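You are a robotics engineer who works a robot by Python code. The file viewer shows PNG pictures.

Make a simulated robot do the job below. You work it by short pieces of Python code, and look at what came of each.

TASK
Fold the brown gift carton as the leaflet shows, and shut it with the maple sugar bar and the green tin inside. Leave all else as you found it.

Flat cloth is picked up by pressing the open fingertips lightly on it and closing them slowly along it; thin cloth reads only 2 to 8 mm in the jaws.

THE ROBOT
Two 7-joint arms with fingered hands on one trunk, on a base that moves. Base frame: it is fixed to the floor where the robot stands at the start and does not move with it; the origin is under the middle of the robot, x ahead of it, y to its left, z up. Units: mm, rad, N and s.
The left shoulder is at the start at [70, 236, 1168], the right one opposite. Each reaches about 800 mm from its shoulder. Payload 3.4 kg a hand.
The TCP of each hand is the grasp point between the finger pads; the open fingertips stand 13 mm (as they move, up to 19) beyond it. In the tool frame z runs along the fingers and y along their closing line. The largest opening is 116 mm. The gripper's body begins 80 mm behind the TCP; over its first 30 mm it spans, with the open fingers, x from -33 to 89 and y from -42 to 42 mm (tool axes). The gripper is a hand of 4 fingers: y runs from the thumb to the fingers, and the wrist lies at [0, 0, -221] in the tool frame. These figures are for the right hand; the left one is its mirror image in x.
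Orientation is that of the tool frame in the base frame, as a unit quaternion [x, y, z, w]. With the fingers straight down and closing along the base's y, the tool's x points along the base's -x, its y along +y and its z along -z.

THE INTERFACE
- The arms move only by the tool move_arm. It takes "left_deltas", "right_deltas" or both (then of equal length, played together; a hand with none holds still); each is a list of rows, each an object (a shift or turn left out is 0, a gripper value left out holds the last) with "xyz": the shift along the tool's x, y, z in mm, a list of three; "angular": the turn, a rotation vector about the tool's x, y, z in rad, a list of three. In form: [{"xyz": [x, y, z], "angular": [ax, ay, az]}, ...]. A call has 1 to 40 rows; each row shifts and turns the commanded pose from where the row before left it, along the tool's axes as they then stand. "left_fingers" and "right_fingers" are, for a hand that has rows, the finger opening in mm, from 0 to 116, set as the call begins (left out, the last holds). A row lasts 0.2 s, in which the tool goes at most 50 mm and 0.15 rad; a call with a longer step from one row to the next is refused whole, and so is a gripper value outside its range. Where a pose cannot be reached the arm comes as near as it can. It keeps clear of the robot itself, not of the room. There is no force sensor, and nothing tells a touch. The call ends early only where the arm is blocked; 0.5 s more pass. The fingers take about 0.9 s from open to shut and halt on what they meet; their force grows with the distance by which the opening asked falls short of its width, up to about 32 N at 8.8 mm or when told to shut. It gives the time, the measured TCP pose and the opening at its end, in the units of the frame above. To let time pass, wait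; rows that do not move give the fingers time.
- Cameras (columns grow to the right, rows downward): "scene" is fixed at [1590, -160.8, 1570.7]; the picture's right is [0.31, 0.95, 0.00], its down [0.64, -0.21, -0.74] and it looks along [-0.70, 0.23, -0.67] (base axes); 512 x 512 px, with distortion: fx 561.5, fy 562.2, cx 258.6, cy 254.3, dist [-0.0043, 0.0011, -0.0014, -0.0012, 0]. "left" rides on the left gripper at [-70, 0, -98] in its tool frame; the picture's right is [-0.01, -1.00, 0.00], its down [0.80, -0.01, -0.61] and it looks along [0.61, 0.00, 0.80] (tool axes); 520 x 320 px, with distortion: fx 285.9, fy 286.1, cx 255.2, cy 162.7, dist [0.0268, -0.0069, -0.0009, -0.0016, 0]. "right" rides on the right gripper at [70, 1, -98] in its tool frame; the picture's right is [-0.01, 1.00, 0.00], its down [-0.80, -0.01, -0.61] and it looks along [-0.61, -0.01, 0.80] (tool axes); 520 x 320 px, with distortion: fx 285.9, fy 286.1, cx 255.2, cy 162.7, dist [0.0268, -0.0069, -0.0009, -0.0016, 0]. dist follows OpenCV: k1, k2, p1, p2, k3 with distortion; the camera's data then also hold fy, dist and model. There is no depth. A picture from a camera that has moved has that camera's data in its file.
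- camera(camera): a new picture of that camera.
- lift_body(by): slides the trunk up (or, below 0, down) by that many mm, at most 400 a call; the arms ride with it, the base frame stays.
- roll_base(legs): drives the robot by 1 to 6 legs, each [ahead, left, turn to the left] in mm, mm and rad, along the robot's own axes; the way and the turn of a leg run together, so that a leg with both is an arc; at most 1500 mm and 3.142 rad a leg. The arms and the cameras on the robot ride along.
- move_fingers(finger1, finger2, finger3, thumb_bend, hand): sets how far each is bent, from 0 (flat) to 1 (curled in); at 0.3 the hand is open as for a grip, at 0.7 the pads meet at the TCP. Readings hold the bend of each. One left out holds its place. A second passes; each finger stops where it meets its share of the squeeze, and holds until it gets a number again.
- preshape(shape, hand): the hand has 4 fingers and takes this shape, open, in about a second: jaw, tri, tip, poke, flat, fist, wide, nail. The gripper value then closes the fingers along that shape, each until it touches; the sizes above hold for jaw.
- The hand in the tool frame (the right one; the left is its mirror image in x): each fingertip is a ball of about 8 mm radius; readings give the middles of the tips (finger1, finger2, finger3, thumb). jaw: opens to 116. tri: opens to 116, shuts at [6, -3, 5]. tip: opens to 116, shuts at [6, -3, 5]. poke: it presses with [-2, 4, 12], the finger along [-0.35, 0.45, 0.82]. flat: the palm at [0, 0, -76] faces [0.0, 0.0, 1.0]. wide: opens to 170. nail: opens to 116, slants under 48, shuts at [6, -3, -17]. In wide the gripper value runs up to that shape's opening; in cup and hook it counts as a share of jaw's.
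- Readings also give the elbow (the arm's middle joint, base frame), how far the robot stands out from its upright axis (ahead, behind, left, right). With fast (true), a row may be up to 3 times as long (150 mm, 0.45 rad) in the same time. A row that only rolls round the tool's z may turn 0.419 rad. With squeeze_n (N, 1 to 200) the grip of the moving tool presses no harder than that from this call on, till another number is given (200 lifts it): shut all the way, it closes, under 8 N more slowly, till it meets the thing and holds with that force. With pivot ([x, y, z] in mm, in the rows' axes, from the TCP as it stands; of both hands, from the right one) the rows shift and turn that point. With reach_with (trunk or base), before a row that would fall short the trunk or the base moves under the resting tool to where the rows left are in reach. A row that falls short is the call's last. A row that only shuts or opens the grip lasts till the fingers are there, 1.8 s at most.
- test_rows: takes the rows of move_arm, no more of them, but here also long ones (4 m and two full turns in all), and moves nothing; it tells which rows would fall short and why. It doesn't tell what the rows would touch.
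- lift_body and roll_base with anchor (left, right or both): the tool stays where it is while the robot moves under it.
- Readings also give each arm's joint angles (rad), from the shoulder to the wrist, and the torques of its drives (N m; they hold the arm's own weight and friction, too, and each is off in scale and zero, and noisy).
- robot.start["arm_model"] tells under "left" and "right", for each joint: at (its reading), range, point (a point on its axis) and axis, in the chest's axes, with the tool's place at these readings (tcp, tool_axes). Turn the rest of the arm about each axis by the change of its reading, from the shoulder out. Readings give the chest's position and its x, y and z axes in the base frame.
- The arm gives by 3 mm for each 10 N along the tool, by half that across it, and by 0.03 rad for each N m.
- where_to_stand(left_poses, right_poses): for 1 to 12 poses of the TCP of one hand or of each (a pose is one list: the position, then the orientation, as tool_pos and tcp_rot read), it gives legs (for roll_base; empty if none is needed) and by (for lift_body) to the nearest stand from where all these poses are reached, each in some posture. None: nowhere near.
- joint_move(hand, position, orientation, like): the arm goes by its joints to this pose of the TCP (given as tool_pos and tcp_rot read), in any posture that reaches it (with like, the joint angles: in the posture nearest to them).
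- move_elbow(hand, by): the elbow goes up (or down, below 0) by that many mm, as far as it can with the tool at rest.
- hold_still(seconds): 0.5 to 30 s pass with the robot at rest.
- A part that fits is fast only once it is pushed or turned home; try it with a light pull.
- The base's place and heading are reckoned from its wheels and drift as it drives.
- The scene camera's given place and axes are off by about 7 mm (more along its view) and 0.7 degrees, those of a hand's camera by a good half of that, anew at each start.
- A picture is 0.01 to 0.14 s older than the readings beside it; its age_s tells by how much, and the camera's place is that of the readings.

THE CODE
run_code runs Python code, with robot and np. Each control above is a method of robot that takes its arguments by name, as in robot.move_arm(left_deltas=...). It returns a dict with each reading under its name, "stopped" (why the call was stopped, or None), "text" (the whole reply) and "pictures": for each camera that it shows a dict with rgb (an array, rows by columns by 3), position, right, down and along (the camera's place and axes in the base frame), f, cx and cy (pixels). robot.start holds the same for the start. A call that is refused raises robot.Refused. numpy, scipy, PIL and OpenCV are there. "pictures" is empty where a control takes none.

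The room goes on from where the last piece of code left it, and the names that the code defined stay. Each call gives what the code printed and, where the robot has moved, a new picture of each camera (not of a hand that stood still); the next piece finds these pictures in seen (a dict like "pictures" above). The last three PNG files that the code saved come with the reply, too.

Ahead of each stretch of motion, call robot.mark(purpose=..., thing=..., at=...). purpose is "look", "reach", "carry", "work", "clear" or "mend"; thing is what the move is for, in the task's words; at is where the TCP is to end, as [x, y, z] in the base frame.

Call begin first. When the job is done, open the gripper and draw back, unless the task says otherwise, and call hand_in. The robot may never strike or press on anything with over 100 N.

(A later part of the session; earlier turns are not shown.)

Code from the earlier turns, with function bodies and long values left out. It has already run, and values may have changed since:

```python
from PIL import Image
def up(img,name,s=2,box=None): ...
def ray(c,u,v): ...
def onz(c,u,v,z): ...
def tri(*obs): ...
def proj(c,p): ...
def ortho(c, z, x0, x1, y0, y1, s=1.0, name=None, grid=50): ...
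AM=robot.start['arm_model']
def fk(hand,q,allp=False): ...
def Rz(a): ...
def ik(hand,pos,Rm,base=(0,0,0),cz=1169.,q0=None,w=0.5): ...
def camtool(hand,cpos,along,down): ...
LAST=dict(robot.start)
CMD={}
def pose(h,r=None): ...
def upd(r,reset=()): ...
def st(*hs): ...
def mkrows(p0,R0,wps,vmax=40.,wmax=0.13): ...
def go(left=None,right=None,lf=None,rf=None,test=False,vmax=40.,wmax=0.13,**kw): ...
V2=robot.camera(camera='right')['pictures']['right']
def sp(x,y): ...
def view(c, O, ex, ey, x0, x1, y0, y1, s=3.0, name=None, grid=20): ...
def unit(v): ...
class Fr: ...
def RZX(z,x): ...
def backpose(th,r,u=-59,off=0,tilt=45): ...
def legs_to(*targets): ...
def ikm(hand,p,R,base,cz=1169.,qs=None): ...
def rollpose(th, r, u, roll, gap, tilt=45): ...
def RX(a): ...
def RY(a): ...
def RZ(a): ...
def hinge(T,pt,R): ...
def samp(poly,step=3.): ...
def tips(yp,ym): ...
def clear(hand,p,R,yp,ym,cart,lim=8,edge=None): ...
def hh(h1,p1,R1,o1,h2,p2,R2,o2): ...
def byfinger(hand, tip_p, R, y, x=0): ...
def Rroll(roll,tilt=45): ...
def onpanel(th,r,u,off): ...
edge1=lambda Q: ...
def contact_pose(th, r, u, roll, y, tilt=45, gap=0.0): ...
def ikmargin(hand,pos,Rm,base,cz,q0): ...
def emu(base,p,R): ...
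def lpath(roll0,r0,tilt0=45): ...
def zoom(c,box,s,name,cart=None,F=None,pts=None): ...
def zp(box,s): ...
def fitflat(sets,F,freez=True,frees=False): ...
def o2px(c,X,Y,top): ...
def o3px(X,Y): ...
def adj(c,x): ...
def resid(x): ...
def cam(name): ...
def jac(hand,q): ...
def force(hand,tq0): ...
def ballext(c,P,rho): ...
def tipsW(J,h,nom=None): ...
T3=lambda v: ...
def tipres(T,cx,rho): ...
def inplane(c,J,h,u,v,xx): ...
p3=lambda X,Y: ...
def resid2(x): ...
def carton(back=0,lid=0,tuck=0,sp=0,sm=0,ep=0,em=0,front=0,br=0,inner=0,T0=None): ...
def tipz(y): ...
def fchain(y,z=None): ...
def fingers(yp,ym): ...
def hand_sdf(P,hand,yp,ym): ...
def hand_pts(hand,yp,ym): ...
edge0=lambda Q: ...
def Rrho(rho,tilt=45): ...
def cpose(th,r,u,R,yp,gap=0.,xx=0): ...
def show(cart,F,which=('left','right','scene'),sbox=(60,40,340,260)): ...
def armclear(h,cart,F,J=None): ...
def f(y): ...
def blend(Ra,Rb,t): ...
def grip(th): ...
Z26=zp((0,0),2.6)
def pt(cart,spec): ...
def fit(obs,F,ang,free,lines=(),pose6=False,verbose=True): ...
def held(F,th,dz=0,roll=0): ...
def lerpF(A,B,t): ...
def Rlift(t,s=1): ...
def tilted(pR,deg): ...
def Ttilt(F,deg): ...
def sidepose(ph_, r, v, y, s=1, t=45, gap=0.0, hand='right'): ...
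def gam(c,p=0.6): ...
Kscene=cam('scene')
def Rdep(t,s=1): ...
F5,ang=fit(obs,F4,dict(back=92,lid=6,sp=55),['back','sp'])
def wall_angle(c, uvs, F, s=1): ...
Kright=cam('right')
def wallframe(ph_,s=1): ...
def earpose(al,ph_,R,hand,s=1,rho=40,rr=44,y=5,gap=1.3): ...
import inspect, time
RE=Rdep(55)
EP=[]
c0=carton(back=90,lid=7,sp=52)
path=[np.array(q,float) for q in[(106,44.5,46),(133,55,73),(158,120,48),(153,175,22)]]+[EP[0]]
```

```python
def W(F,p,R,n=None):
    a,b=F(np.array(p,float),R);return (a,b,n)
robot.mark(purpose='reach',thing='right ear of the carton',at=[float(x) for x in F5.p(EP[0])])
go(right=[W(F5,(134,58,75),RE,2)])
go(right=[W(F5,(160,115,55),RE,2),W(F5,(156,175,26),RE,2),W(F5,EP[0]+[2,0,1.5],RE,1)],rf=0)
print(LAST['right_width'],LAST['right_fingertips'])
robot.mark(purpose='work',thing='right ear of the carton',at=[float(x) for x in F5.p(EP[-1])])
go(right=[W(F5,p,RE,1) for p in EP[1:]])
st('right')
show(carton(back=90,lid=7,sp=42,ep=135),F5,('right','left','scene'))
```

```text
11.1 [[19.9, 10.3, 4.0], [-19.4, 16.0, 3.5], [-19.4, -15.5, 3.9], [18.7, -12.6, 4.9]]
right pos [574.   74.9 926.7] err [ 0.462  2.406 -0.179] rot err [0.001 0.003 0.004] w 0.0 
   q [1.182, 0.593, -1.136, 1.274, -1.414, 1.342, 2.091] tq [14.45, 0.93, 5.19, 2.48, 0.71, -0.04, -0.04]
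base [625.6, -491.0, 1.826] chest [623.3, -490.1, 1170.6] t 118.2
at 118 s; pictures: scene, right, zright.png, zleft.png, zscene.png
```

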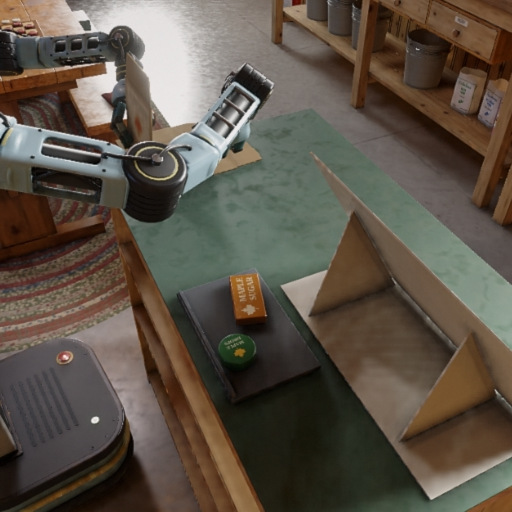

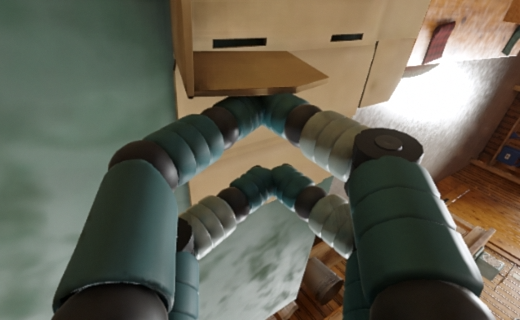

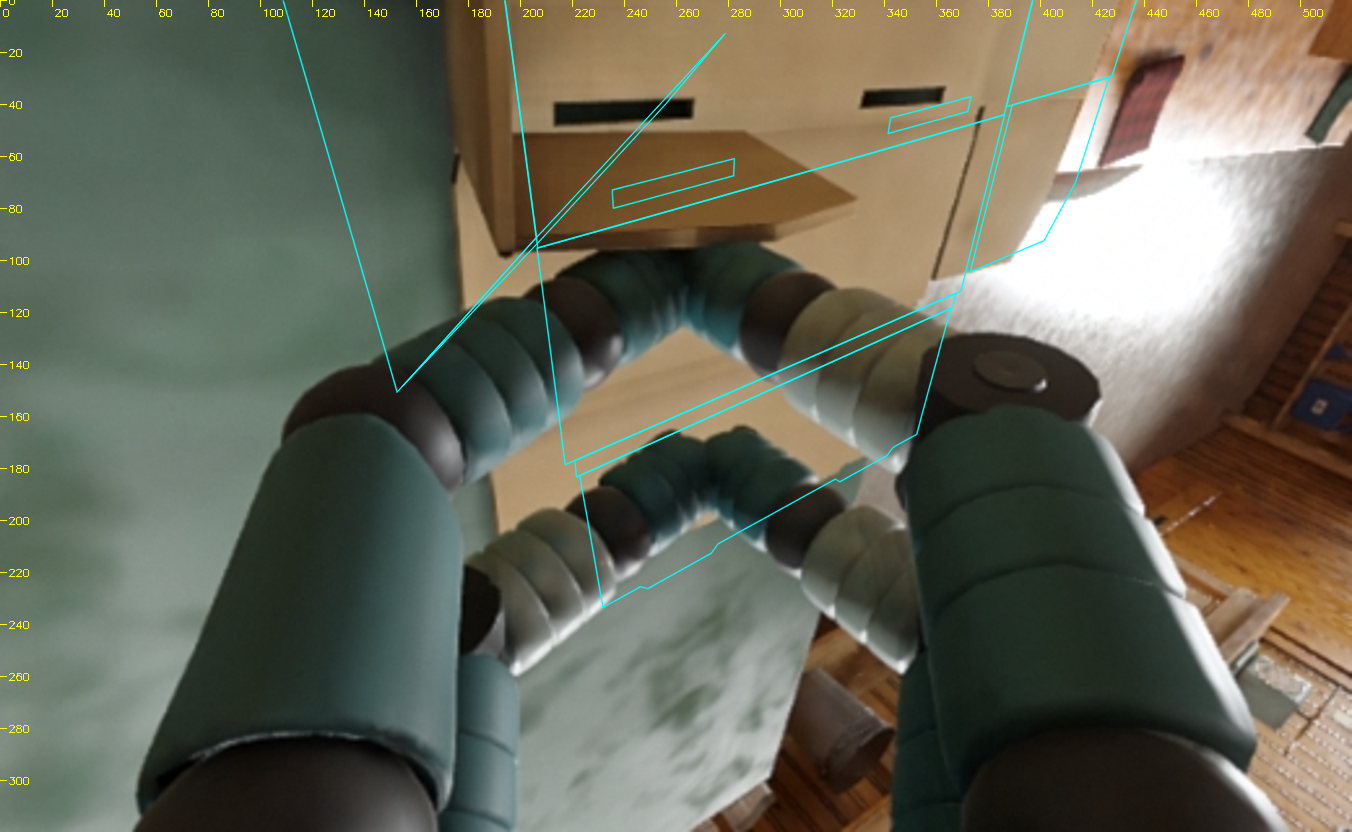

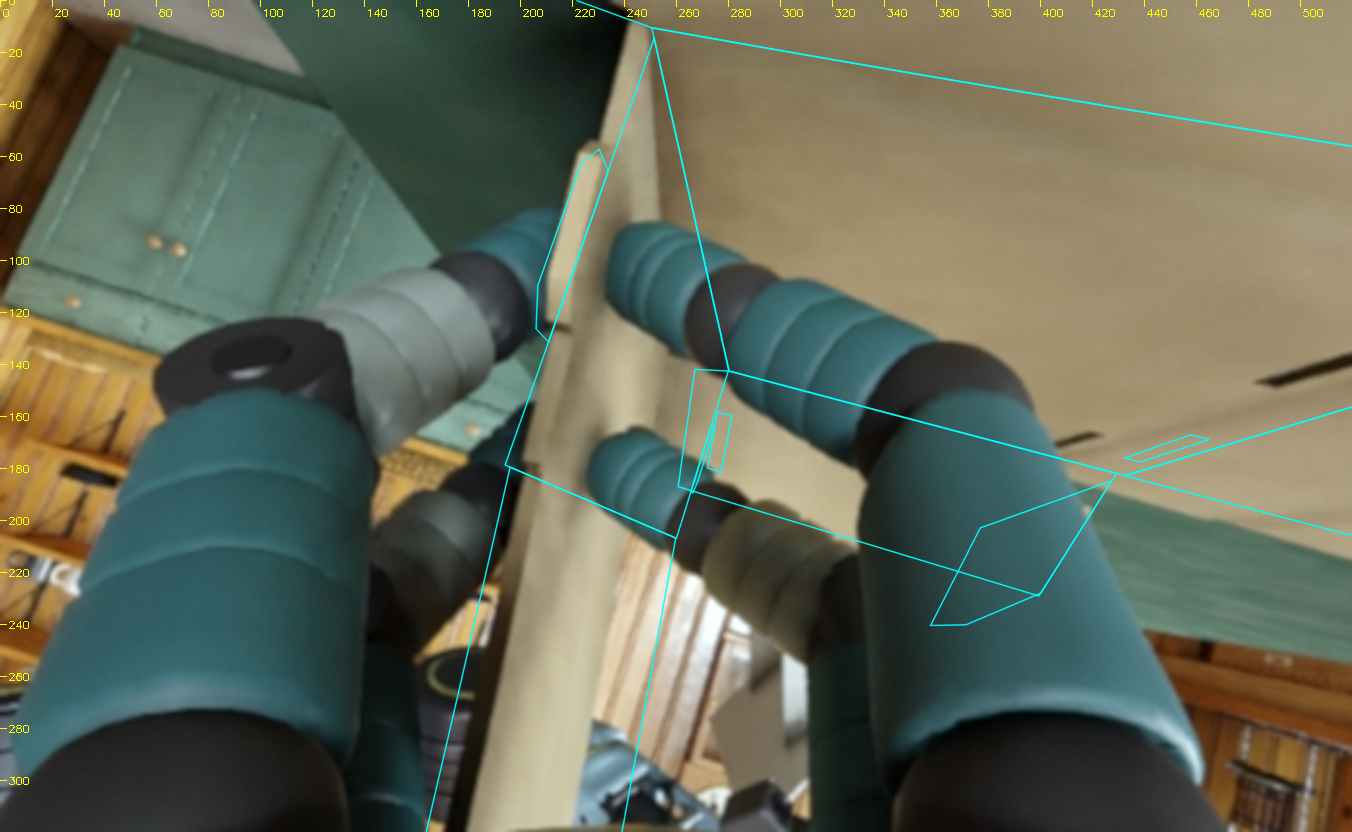

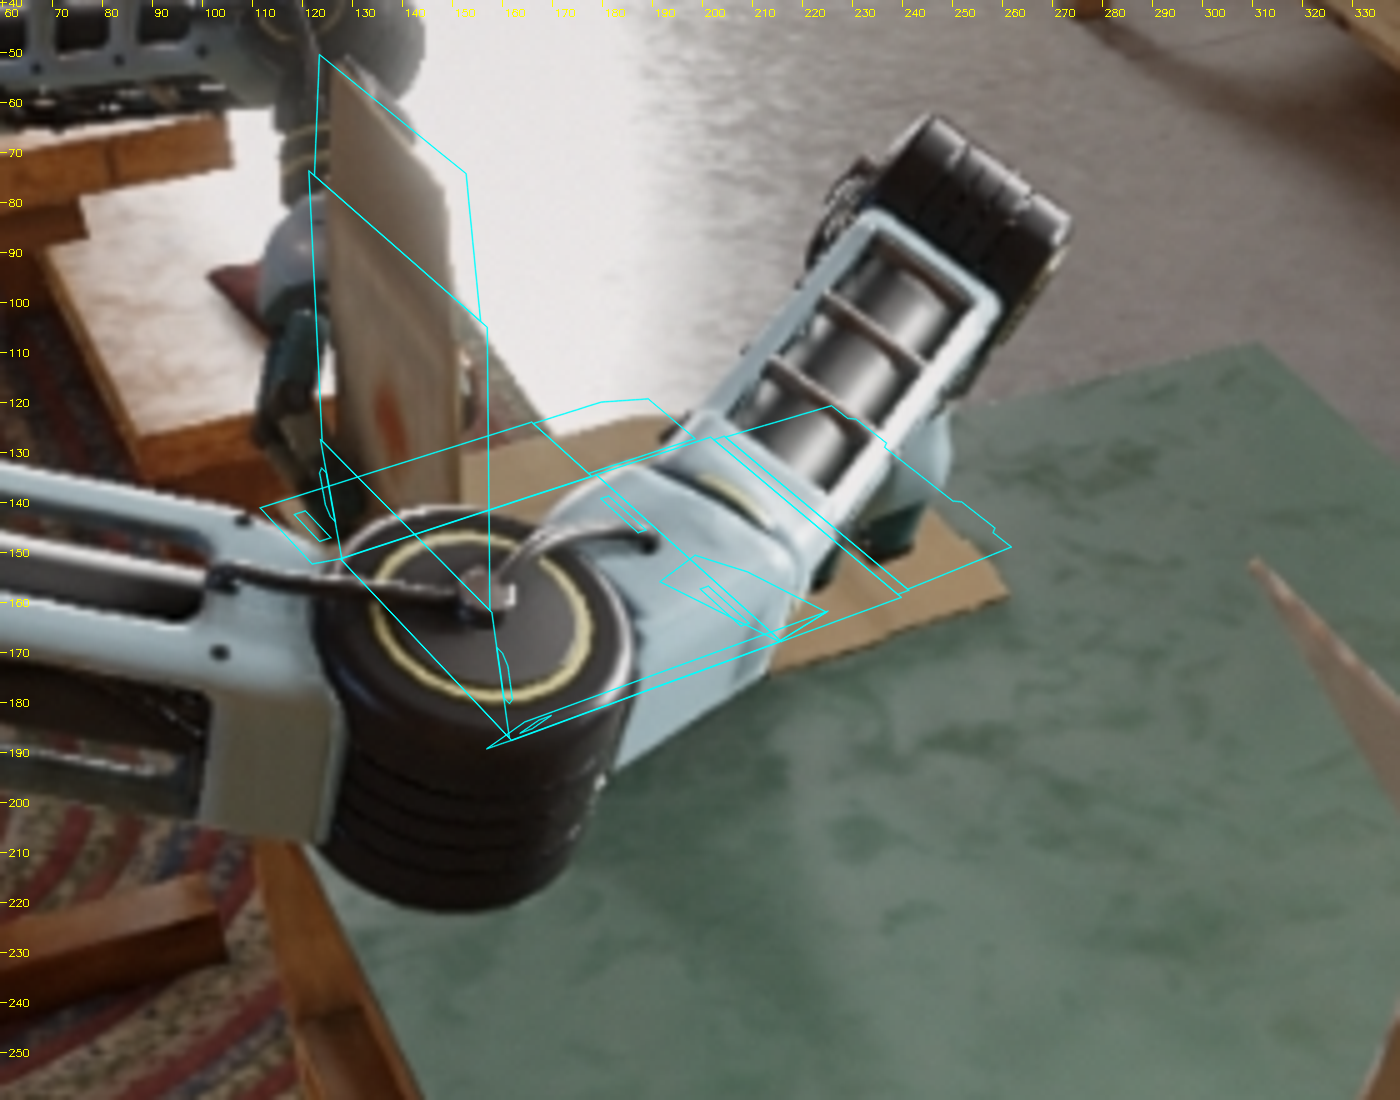

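```python
obs=[(Kright,('fslot1',1),Z26(554,103)),(Kright,('fslot1',0),Z26(693,99)),(Kright,('fslot1',3),Z26(694,118)),(Kright,('fslot1',2),Z26(556,125)),
(Kright,('fslot-1',0),Z26(862,91)),(Kright,('fslot-1',1),Z26(944,87)),(Kright,('fslot-1',2),Z26(943,101)),(Kright,('fslot-1',3),Z26(861,108)),
(Kright,('earp',2),Z26(772,228)),(Kright,('earp',3),Z26(857,198)),(Kright,('earp',4),Z26(745,132)),(Kright,('earp',0),Z26(513,134)),(Kright,('earp',1),Z26(513,236)),
(Kscene,('inner',2),zp((60,40),5)(1010,595))]
F6,a6=fit(obs,F5,dict(back=90,lid=7,sp=52,ep=90),['sp','ep'])
show(carton(**a6),F6,('right','left','scene'))
print(F6.inv(pose('right')[0]),F6.inv(pose('left')[0]),[F6.inv(t).round(1) for t in tipsW(LAST,'left')])
print(LAST['left_fingertips'],LAST['left_bend'],LAST['left_shape'])
```

```text
O [519.188 -94.347 864.   ] deg 8.93 {'back': 90.0, 'lid': 7.0, 'sp': 73.2, 'ep': 92.2}  res [  0.7  -1.5   1.   -1.2  -0.1  -0.9  -0.1  -1.4   0.7   0.1   0.7   0.6  -0.5   1.3  -0.4   0.1  -0.   -0.8   0.9   0.2   0.2   0.7 -18.6   1.9
  -0.    2.2  -1.1  -0.6]
[ 80.41  158.692  62.7  ] [-56.077  14.12   40.8  ] [array([-65.2,  -5. ,  27.5]), array([-37.7,  -1.8,  53.1]), array([-42.6,  15.6,  55.1]), array([-67.1,  10.8,  26.9])]
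[[-18.9, 14.6, 7.5], [18.7, 18.3, 7.7], [19.5, 2.4, -1.1], [-17.8, -0.6, 2.9]] [0.65, 0.62, 0.76, 0.7] fingers
at 118 s; pictures: zright.png, zleft.png, zscene.png
```

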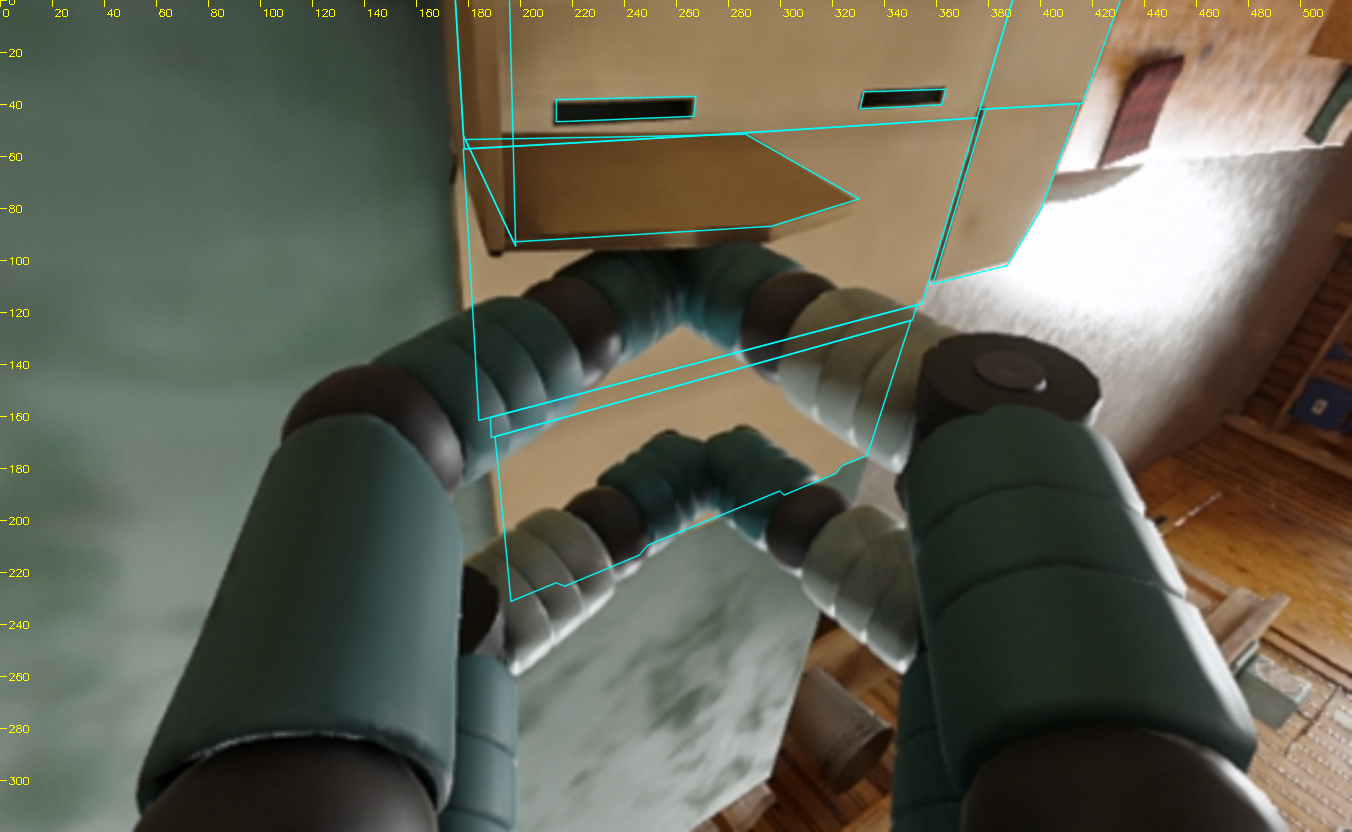

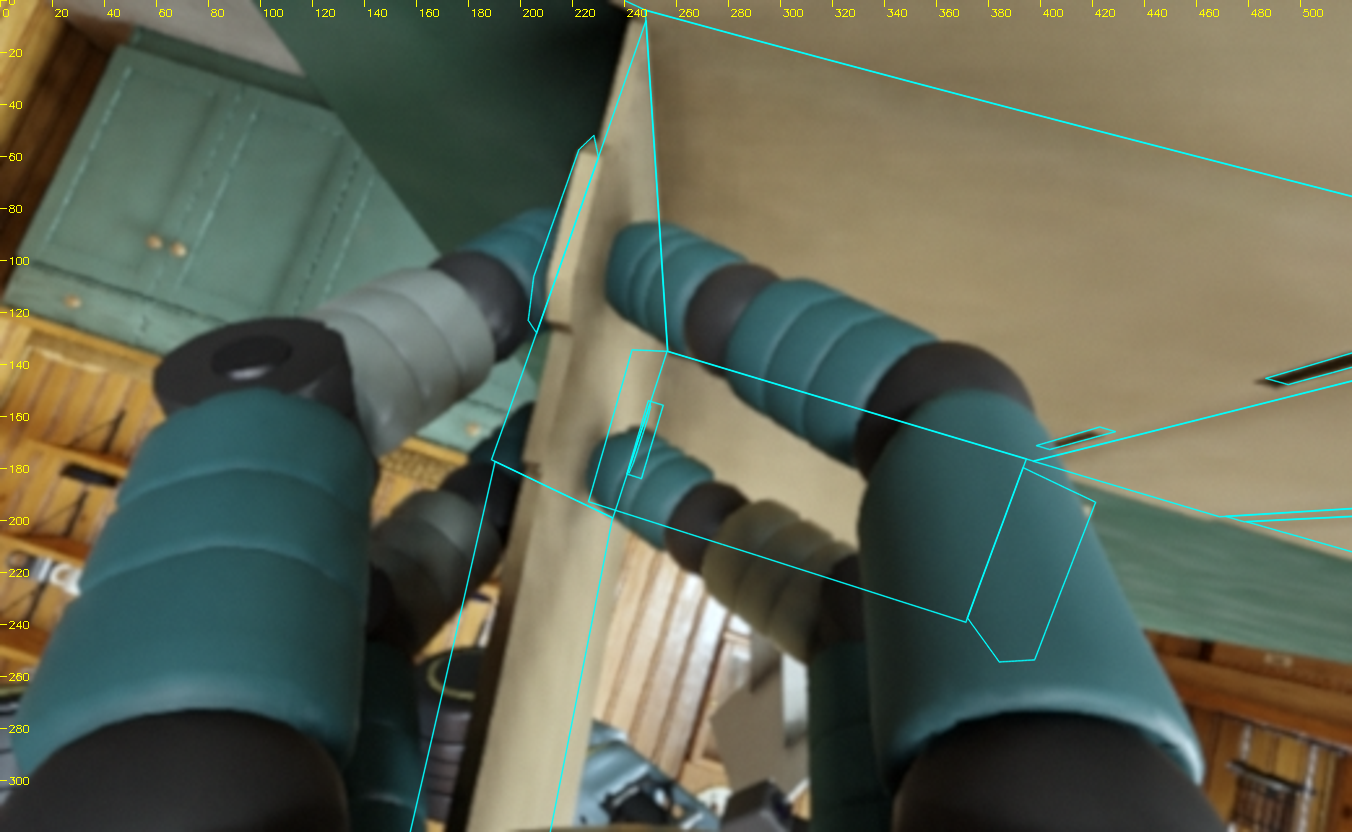

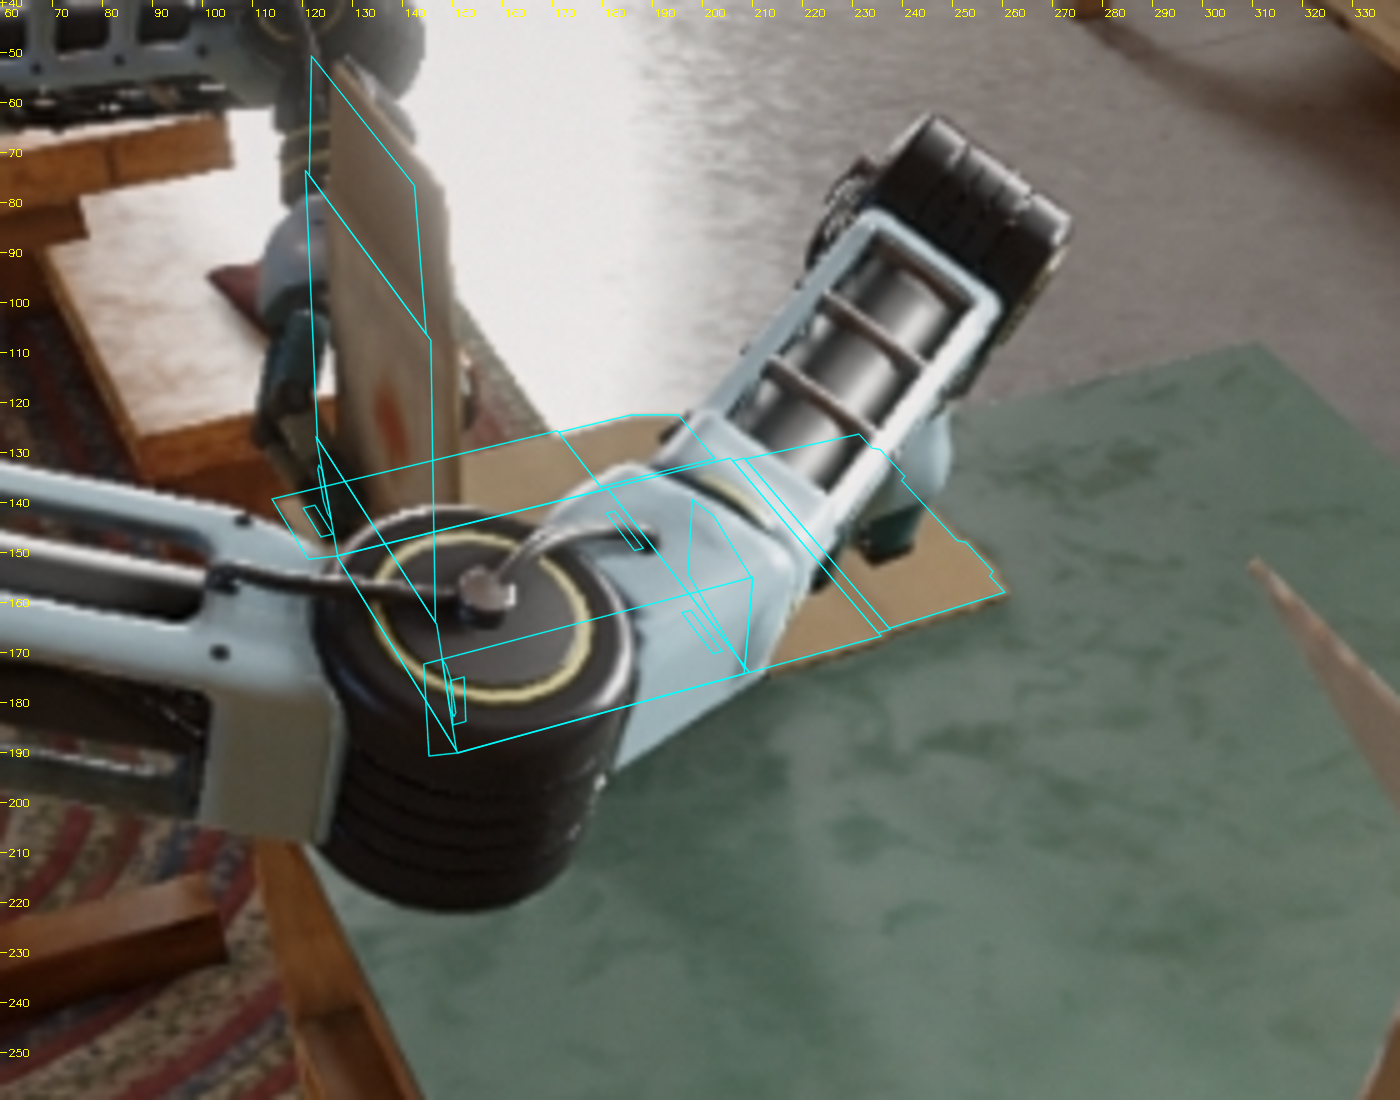

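```python
EP=[]
for al,ph in [(95,66),(110,58),(125,50),(138,46),(150,46),(165,46)]:
    p,R,off=earpose(al,ph,RE,'right',rho=47,rr=42);EP.append(p)
    print(al,ph,p.round(1),off,clear('right',p,R,5,5,carton(back=93,lid=7,sp=ph,ep=al),6))
print(F6.inv(CMD['right'][0]))
st('left');print(AM['right']['range'])
```

```text
95 66 [ 61.4 158.9  61.2] 13.0 ['f-a/sidep 5.3', 'f+a/earp 5.3', 'f-a/earp 1.1']
110 58 [ 67.7 150.8  65.6] 18.0 ['f-a/earp 1.0']
125 50 [ 76.6 139.8  67.8] 20.5 ['f-a/earp 1.2']
138 46 [ 82.9 129.8  66.7] 22.0 ['f-a/earp 1.2']
150 46 [ 85.4 121.3  64.3] 24.0 ['f-a/earp 1.1']
165 46 [ 91.5 110.9  58.4] 24.5 ['f-a/earp 0.9']
[ 79.58  156.387  62.879]
left pos [461.6 -89.1 904.8] err [ 2.575 -2.639 -0.089] rot err [ 0.    -0.003 -0.008] w 0.2 
   q [0.829, 0.646, -0.902, 1.611, -1.377, 1.478, 0.735] tq [11.74, 1.14, 5.62, 3.72, 0.47, -0.57, 0.2]
base [625.6, -491.0, 1.826] chest [623.3, -490.1, 1170.6] t 118.2
[[-1.15192, 2.96706], [-0.40143, 2.56563], [-2.56563, 2.56563], [0.03491, 2.51327], [-2.86234, 2.86234], [-2.00713, 2.00713], [-3.00197, 3.00197]]
at 118 s; pictures: none, as the robot has not moved
```

```python
tqL=np.array(LAST['left_joint torques'])
robot.mark(purpose='work',thing='right ear of the carton',at=[float(x) for x in F6.p(EP[3])])
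pL,RL=CMD['left']
pR=F6.inv(CMD['right'][0])
go(left=[(pL+[0,0,-3.5],RL,1)],right=[W(F6,pR+[-4,2,0],RE,1),W(F6,EP[0],RE,1)]+[W(F6,p,RE,1) for p in EP[1:4]])
st();print(force('left',tqL))
show(carton(back=93,lid=7,sp=48,ep=135),F6,('right','left'))
```

```text
left pos [461.7 -89.7 903.1] err [ 2.675 -3.239  1.711] rot err [ 0.001 -0.005 -0.01 ] w 0.3 
   q [0.827, 0.644, -0.904, 1.607, -1.379, 1.477, 0.731] tq [9.58, 1.9, 3.97, 2.89, -0.18, -0.17, 0.2]
right pos [582.7  47.1 931. ] err [1.769 0.365 0.308] rot err [0.005 0.003 0.003] w 0.0 
   q [1.133, 0.738, -1.14, 1.55, -1.473, 1.236, 2.34] tq [12.67, 1.36, 5.62, 1.97, 0.57, -0.14, -0.07]
base [625.6, -491.0, 1.826] chest [623.7, -490.6, 1170.6] t 120.0
[0.219 0.819 4.905]
at 120 s; pictures: scene, right, zright.png, zleft.png
```

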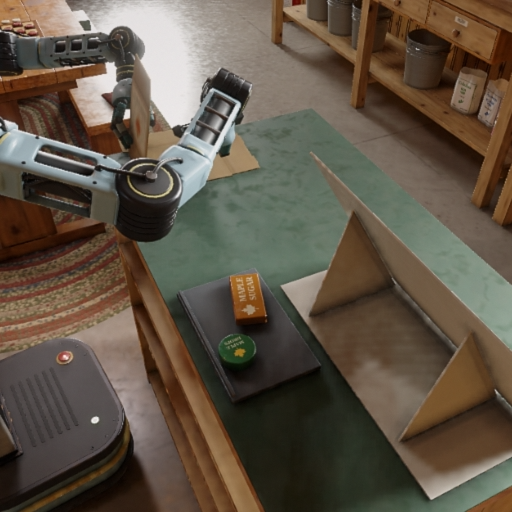

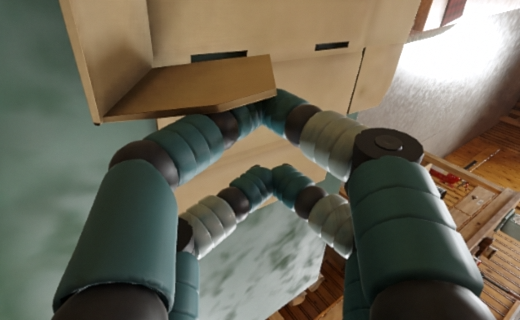

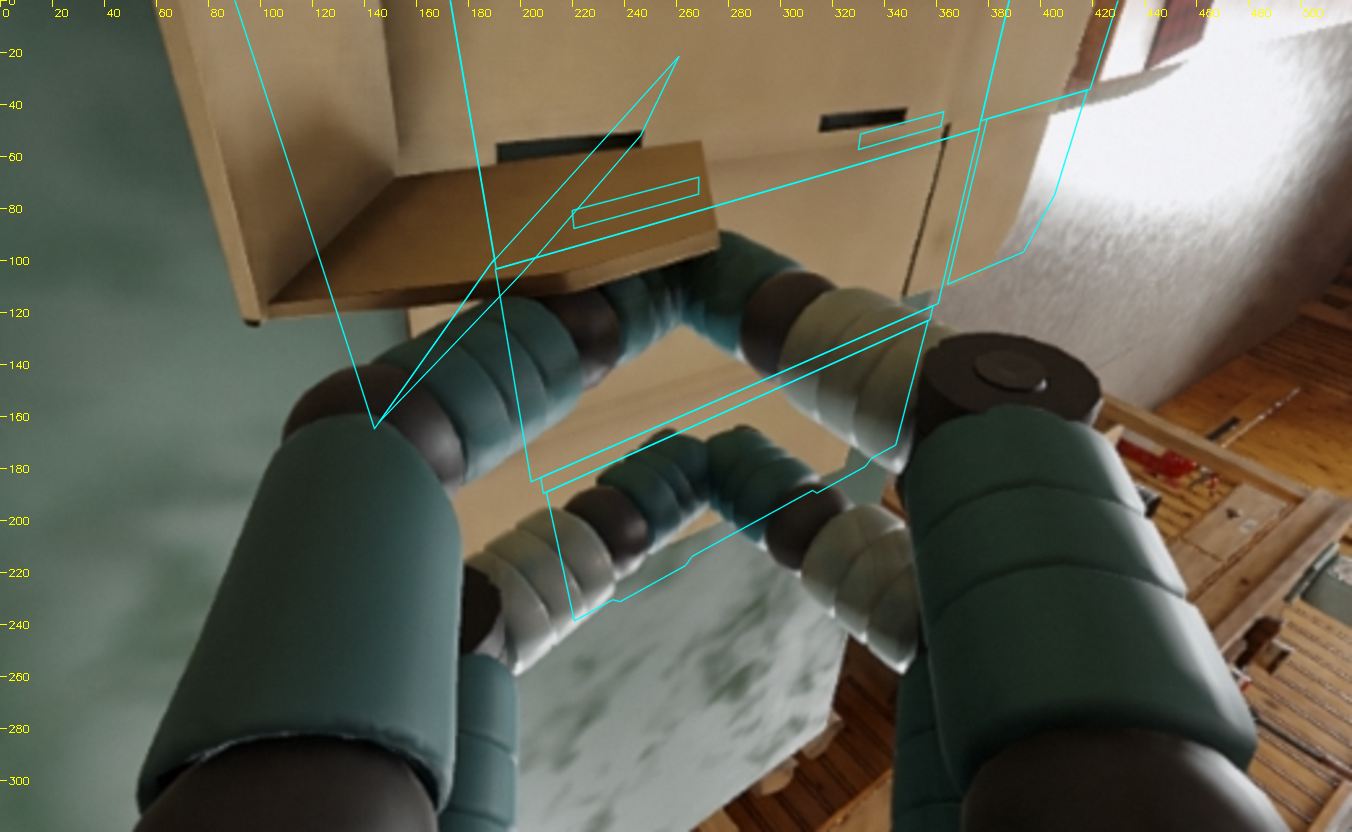

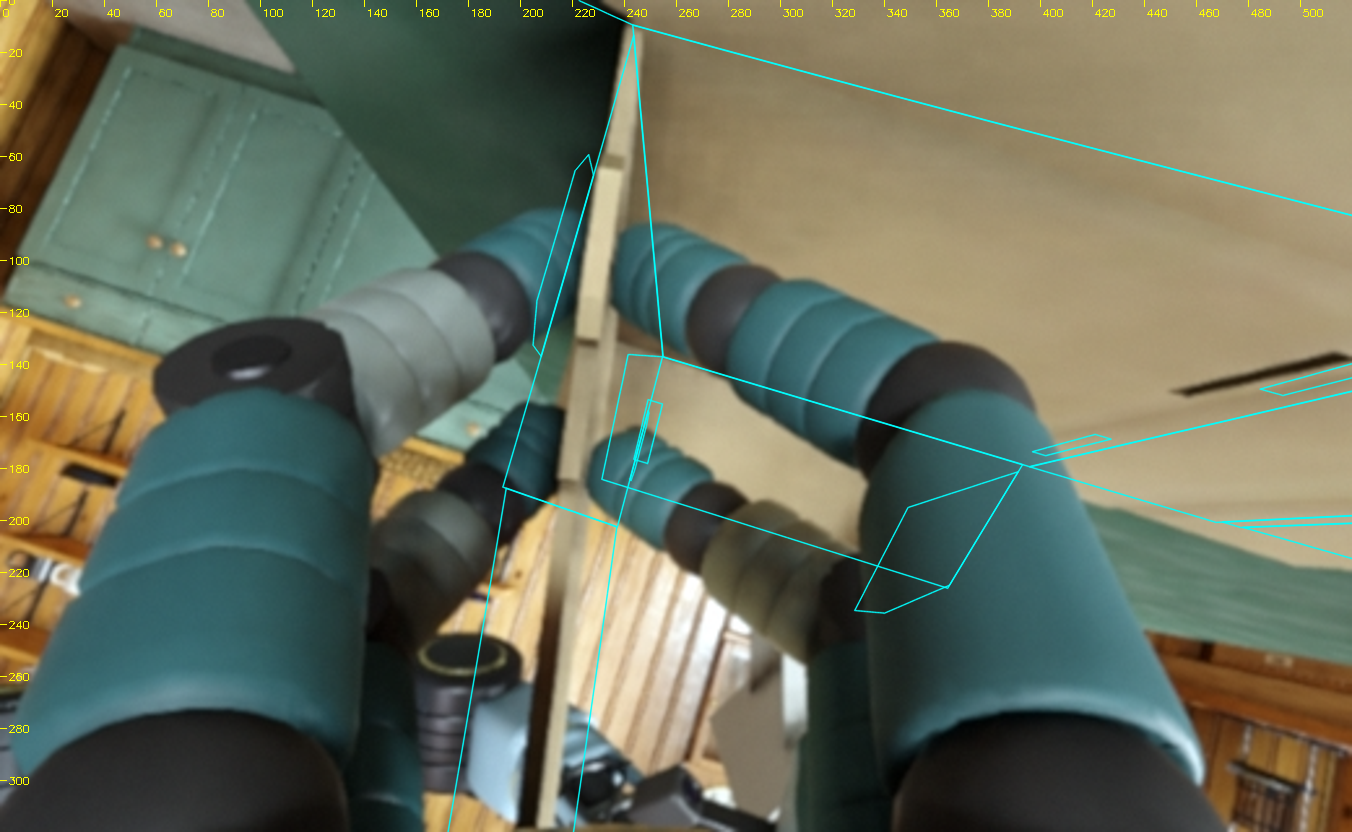

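```python
obs=[(Kright,('fslot1',1),Z26(497,145)),(Kright,('fslot1',0),Z26(643,131)),
(Kright,('fslot-1',0),Z26(821,116)),(Kright,('fslot-1',1),Z26(907,108)),(Kright,('fslot-1',2),Z26(906,122)),(Kright,('fslot-1',3),Z26(819,132)),
(Kright,('earp',2),Z26(565,272)),(Kright,('earp',3),Z26(718,233)),(Kright,('earp',4),Z26(701,142)),(Kright,('earp',0),Z26(397,178)),(Kright,('earp',1),Z26(268,303)),
(Kright,('earm',0),Z26(949,124))]
F7,a7=fit(obs,F6,dict(back=98,lid=7,sp=52,ep=90),['sp','ep'])
fit(obs,F6,dict(back=98,lid=7,sp=52,ep=90),['sp','ep'],pose6=True)
show(carton(**a7),F7,('right','left','scene'))
print(F7.inv(pose('right')[0]),F7.inv(pose('left')[0]),[F7.inv(t).round(1) for t in tipsW(LAST,'left')])
print(LAST['left_fingertips'],LAST['right_fingertips'])
```

```text
O [ 521.967 -104.361  864.   ] deg 2.08 {'back': 98.0, 'lid': 7.0, 'sp': 55.8, 'ep': 101.0}  res [-0.4 -3.3  0.3 -1.5  0.4 -0.4  0.8  0.3 -0.3  0.9 -0.1 -0.  -0.4  0.9  2.5 -1.9  0.8  1.  -0.9  1.  -0.7  1.4  1.3  0.9]
O [ 521.506 -104.001  864.   ] deg 2.29 {'back': 98.0, 'lid': 7.0, 'sp': 55.7, 'ep': 100.6} [ 0.306  0.186 -2.087] res [-0.1 -2.9  0.1 -1.3 -0.2 -0.4  0.3  0.1 -0.8  0.7 -0.5 -0.1 -1.3  0.5  0.8 -1.7  0.1  1.8 -0.1  1.3  0.6  0.4  0.8  0.6]
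[ 66.183 149.16   67.   ] [-59.696  16.836  39.1  ] [array([-66.5,  -3.2,  25.7]), array([-39.8,   3.2,  52. ]), array([-46.5,  19.9,  53.4]), array([-70.2,  12.3,  25.2])]
[[-18.9, 14.6, 7.5], [18.9, 18.4, 7.2], [19.5, 2.4, -1.1], [-17.8, -0.6, 2.9]] [[19.5, 4.5, 5.5], [-19.0, 10.4, 2.0], [-18.9, 0.5, 1.1], [18.3, -4.1, 4.2]]
at 120 s; pictures: zright.png, zleft.png, zscene.png
```

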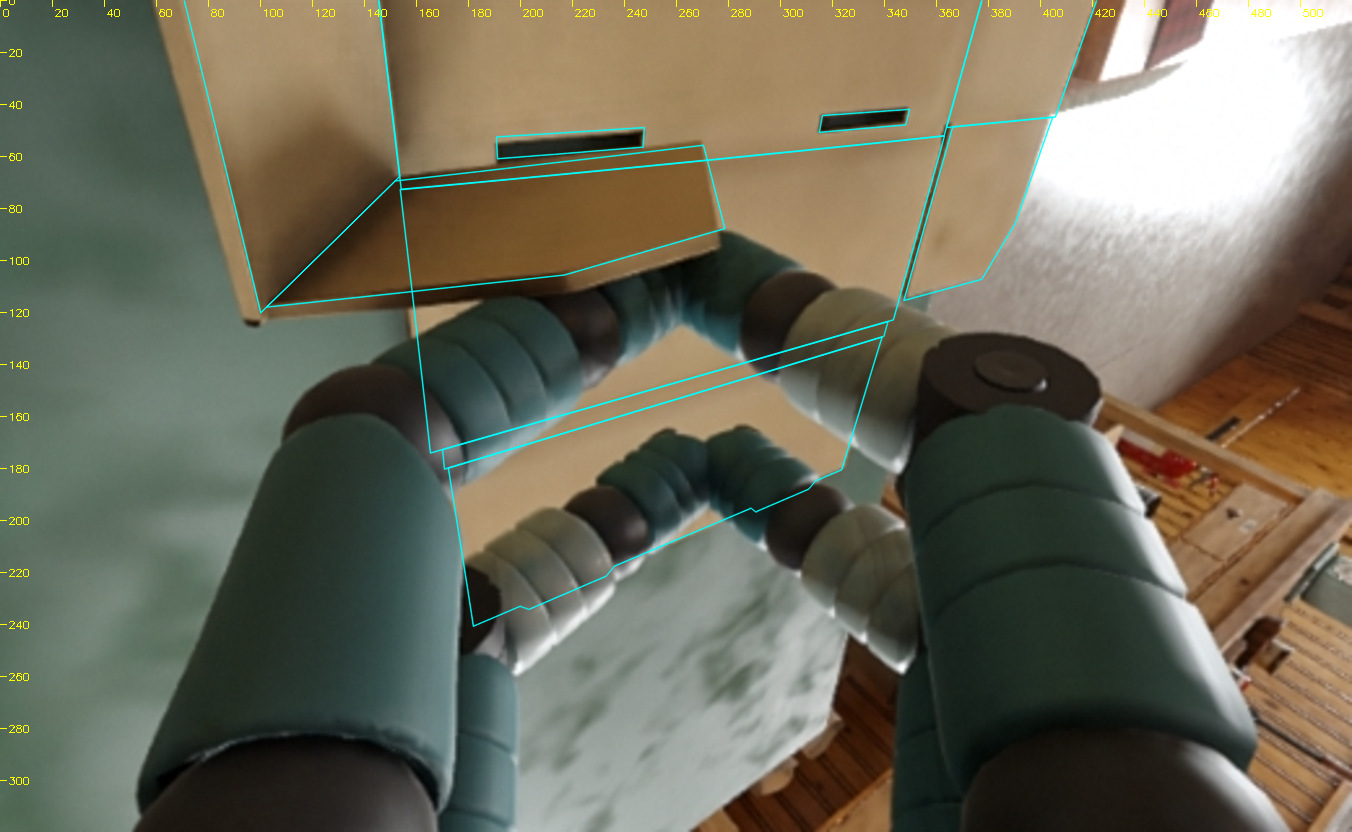

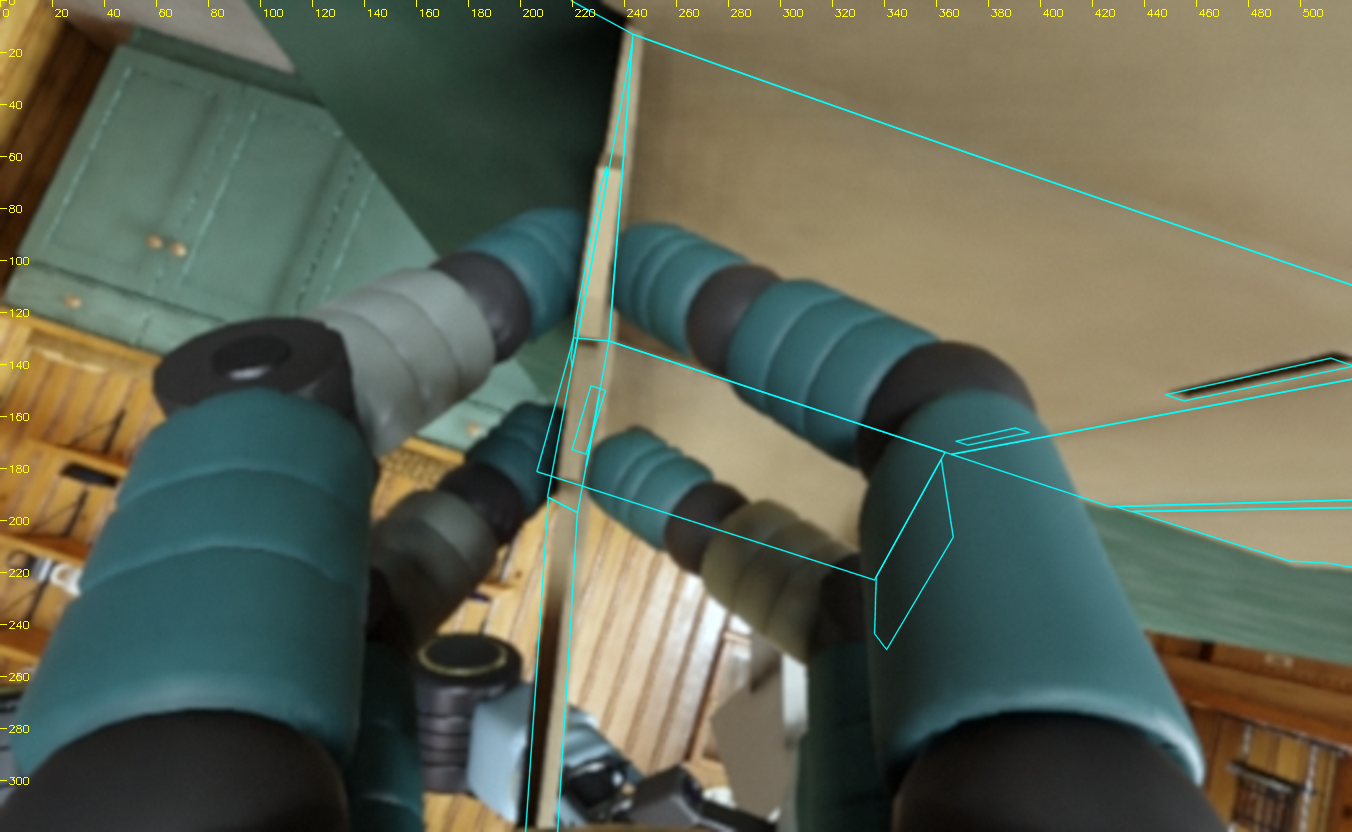

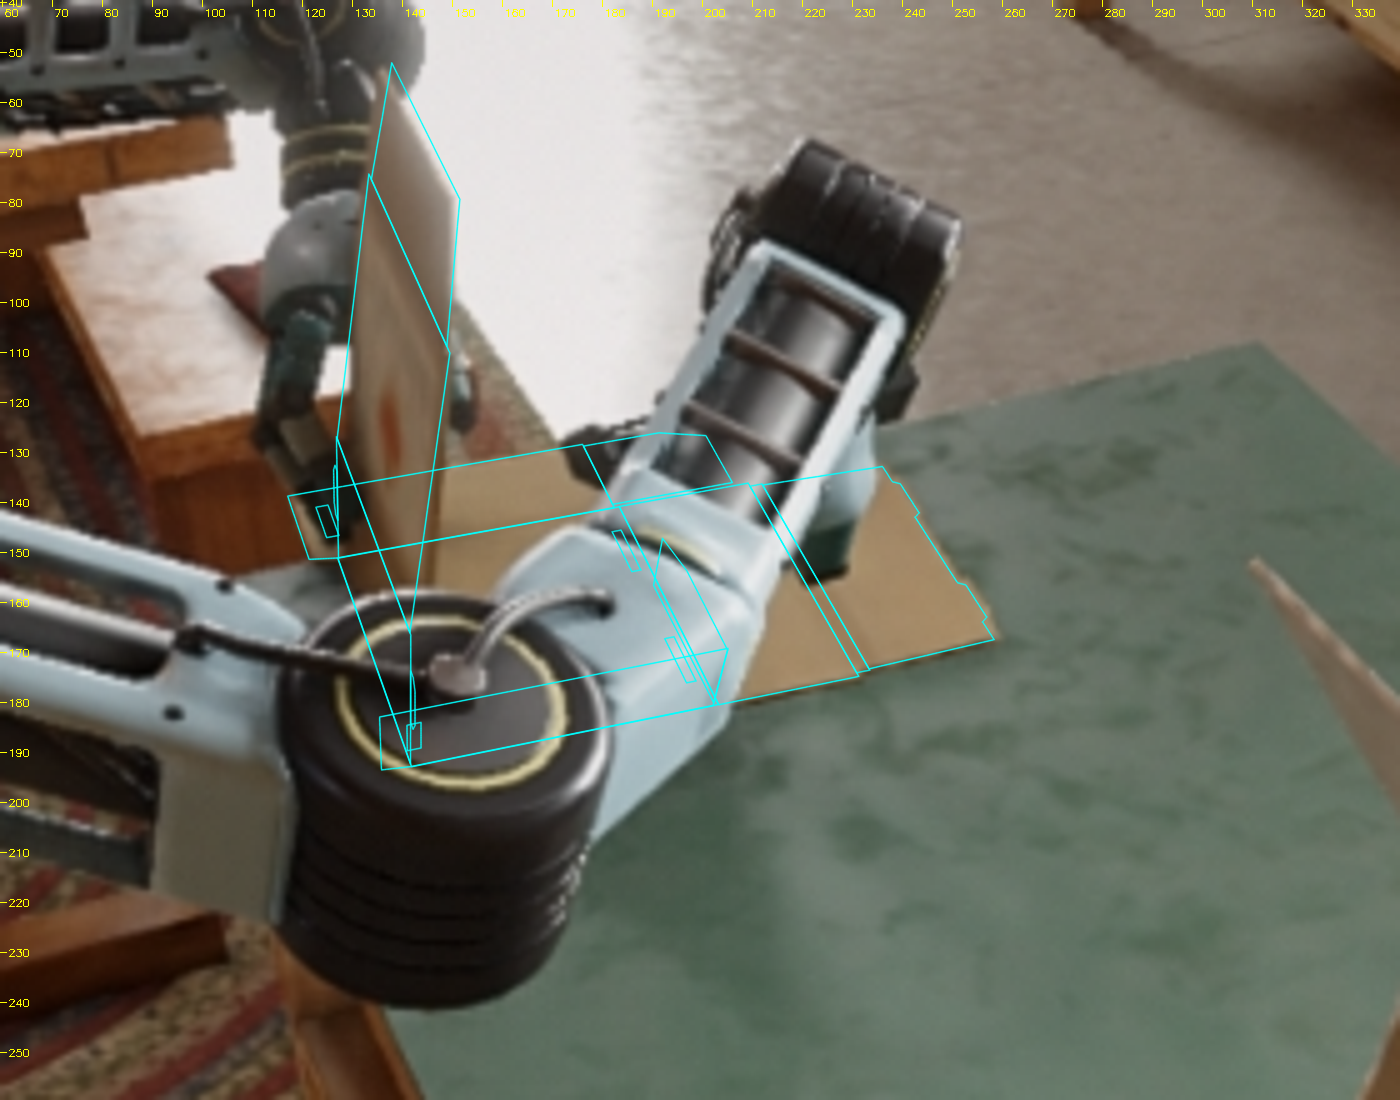

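```python
import os,glob
print(os.getcwd())
for f in sorted(glob.glob('*.png'),key=os.path.getmtime): print(f,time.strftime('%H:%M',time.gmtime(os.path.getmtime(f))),end='; ')
print()
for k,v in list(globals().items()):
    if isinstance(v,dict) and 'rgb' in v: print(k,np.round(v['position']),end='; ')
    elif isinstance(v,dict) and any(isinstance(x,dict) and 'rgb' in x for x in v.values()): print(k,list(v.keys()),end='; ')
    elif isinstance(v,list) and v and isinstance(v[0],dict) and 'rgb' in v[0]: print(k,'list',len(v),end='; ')
```

```text
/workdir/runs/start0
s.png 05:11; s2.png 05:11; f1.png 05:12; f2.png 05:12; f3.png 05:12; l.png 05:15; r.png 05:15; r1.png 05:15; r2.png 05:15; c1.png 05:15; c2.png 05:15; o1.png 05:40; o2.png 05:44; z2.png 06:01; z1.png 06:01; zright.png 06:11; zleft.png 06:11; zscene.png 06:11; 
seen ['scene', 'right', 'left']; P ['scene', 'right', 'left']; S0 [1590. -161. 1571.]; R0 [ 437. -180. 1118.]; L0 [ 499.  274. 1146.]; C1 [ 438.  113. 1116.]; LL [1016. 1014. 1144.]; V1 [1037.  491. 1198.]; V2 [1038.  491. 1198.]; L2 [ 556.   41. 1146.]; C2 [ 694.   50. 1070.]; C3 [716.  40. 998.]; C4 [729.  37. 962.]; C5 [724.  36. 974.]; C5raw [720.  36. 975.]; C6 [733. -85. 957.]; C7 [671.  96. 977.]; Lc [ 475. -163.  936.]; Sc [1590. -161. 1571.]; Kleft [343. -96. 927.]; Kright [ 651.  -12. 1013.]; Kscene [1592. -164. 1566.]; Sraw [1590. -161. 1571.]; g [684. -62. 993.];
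at 120 s; pictures: none, as the robot has not moved
```

```python
im=Image.fromarray(V2['rgb']);im.resize((1560,960),Image.LANCZOS).save('leaf.png')
```

```text
at 120 s; pictures: leaf.png
```

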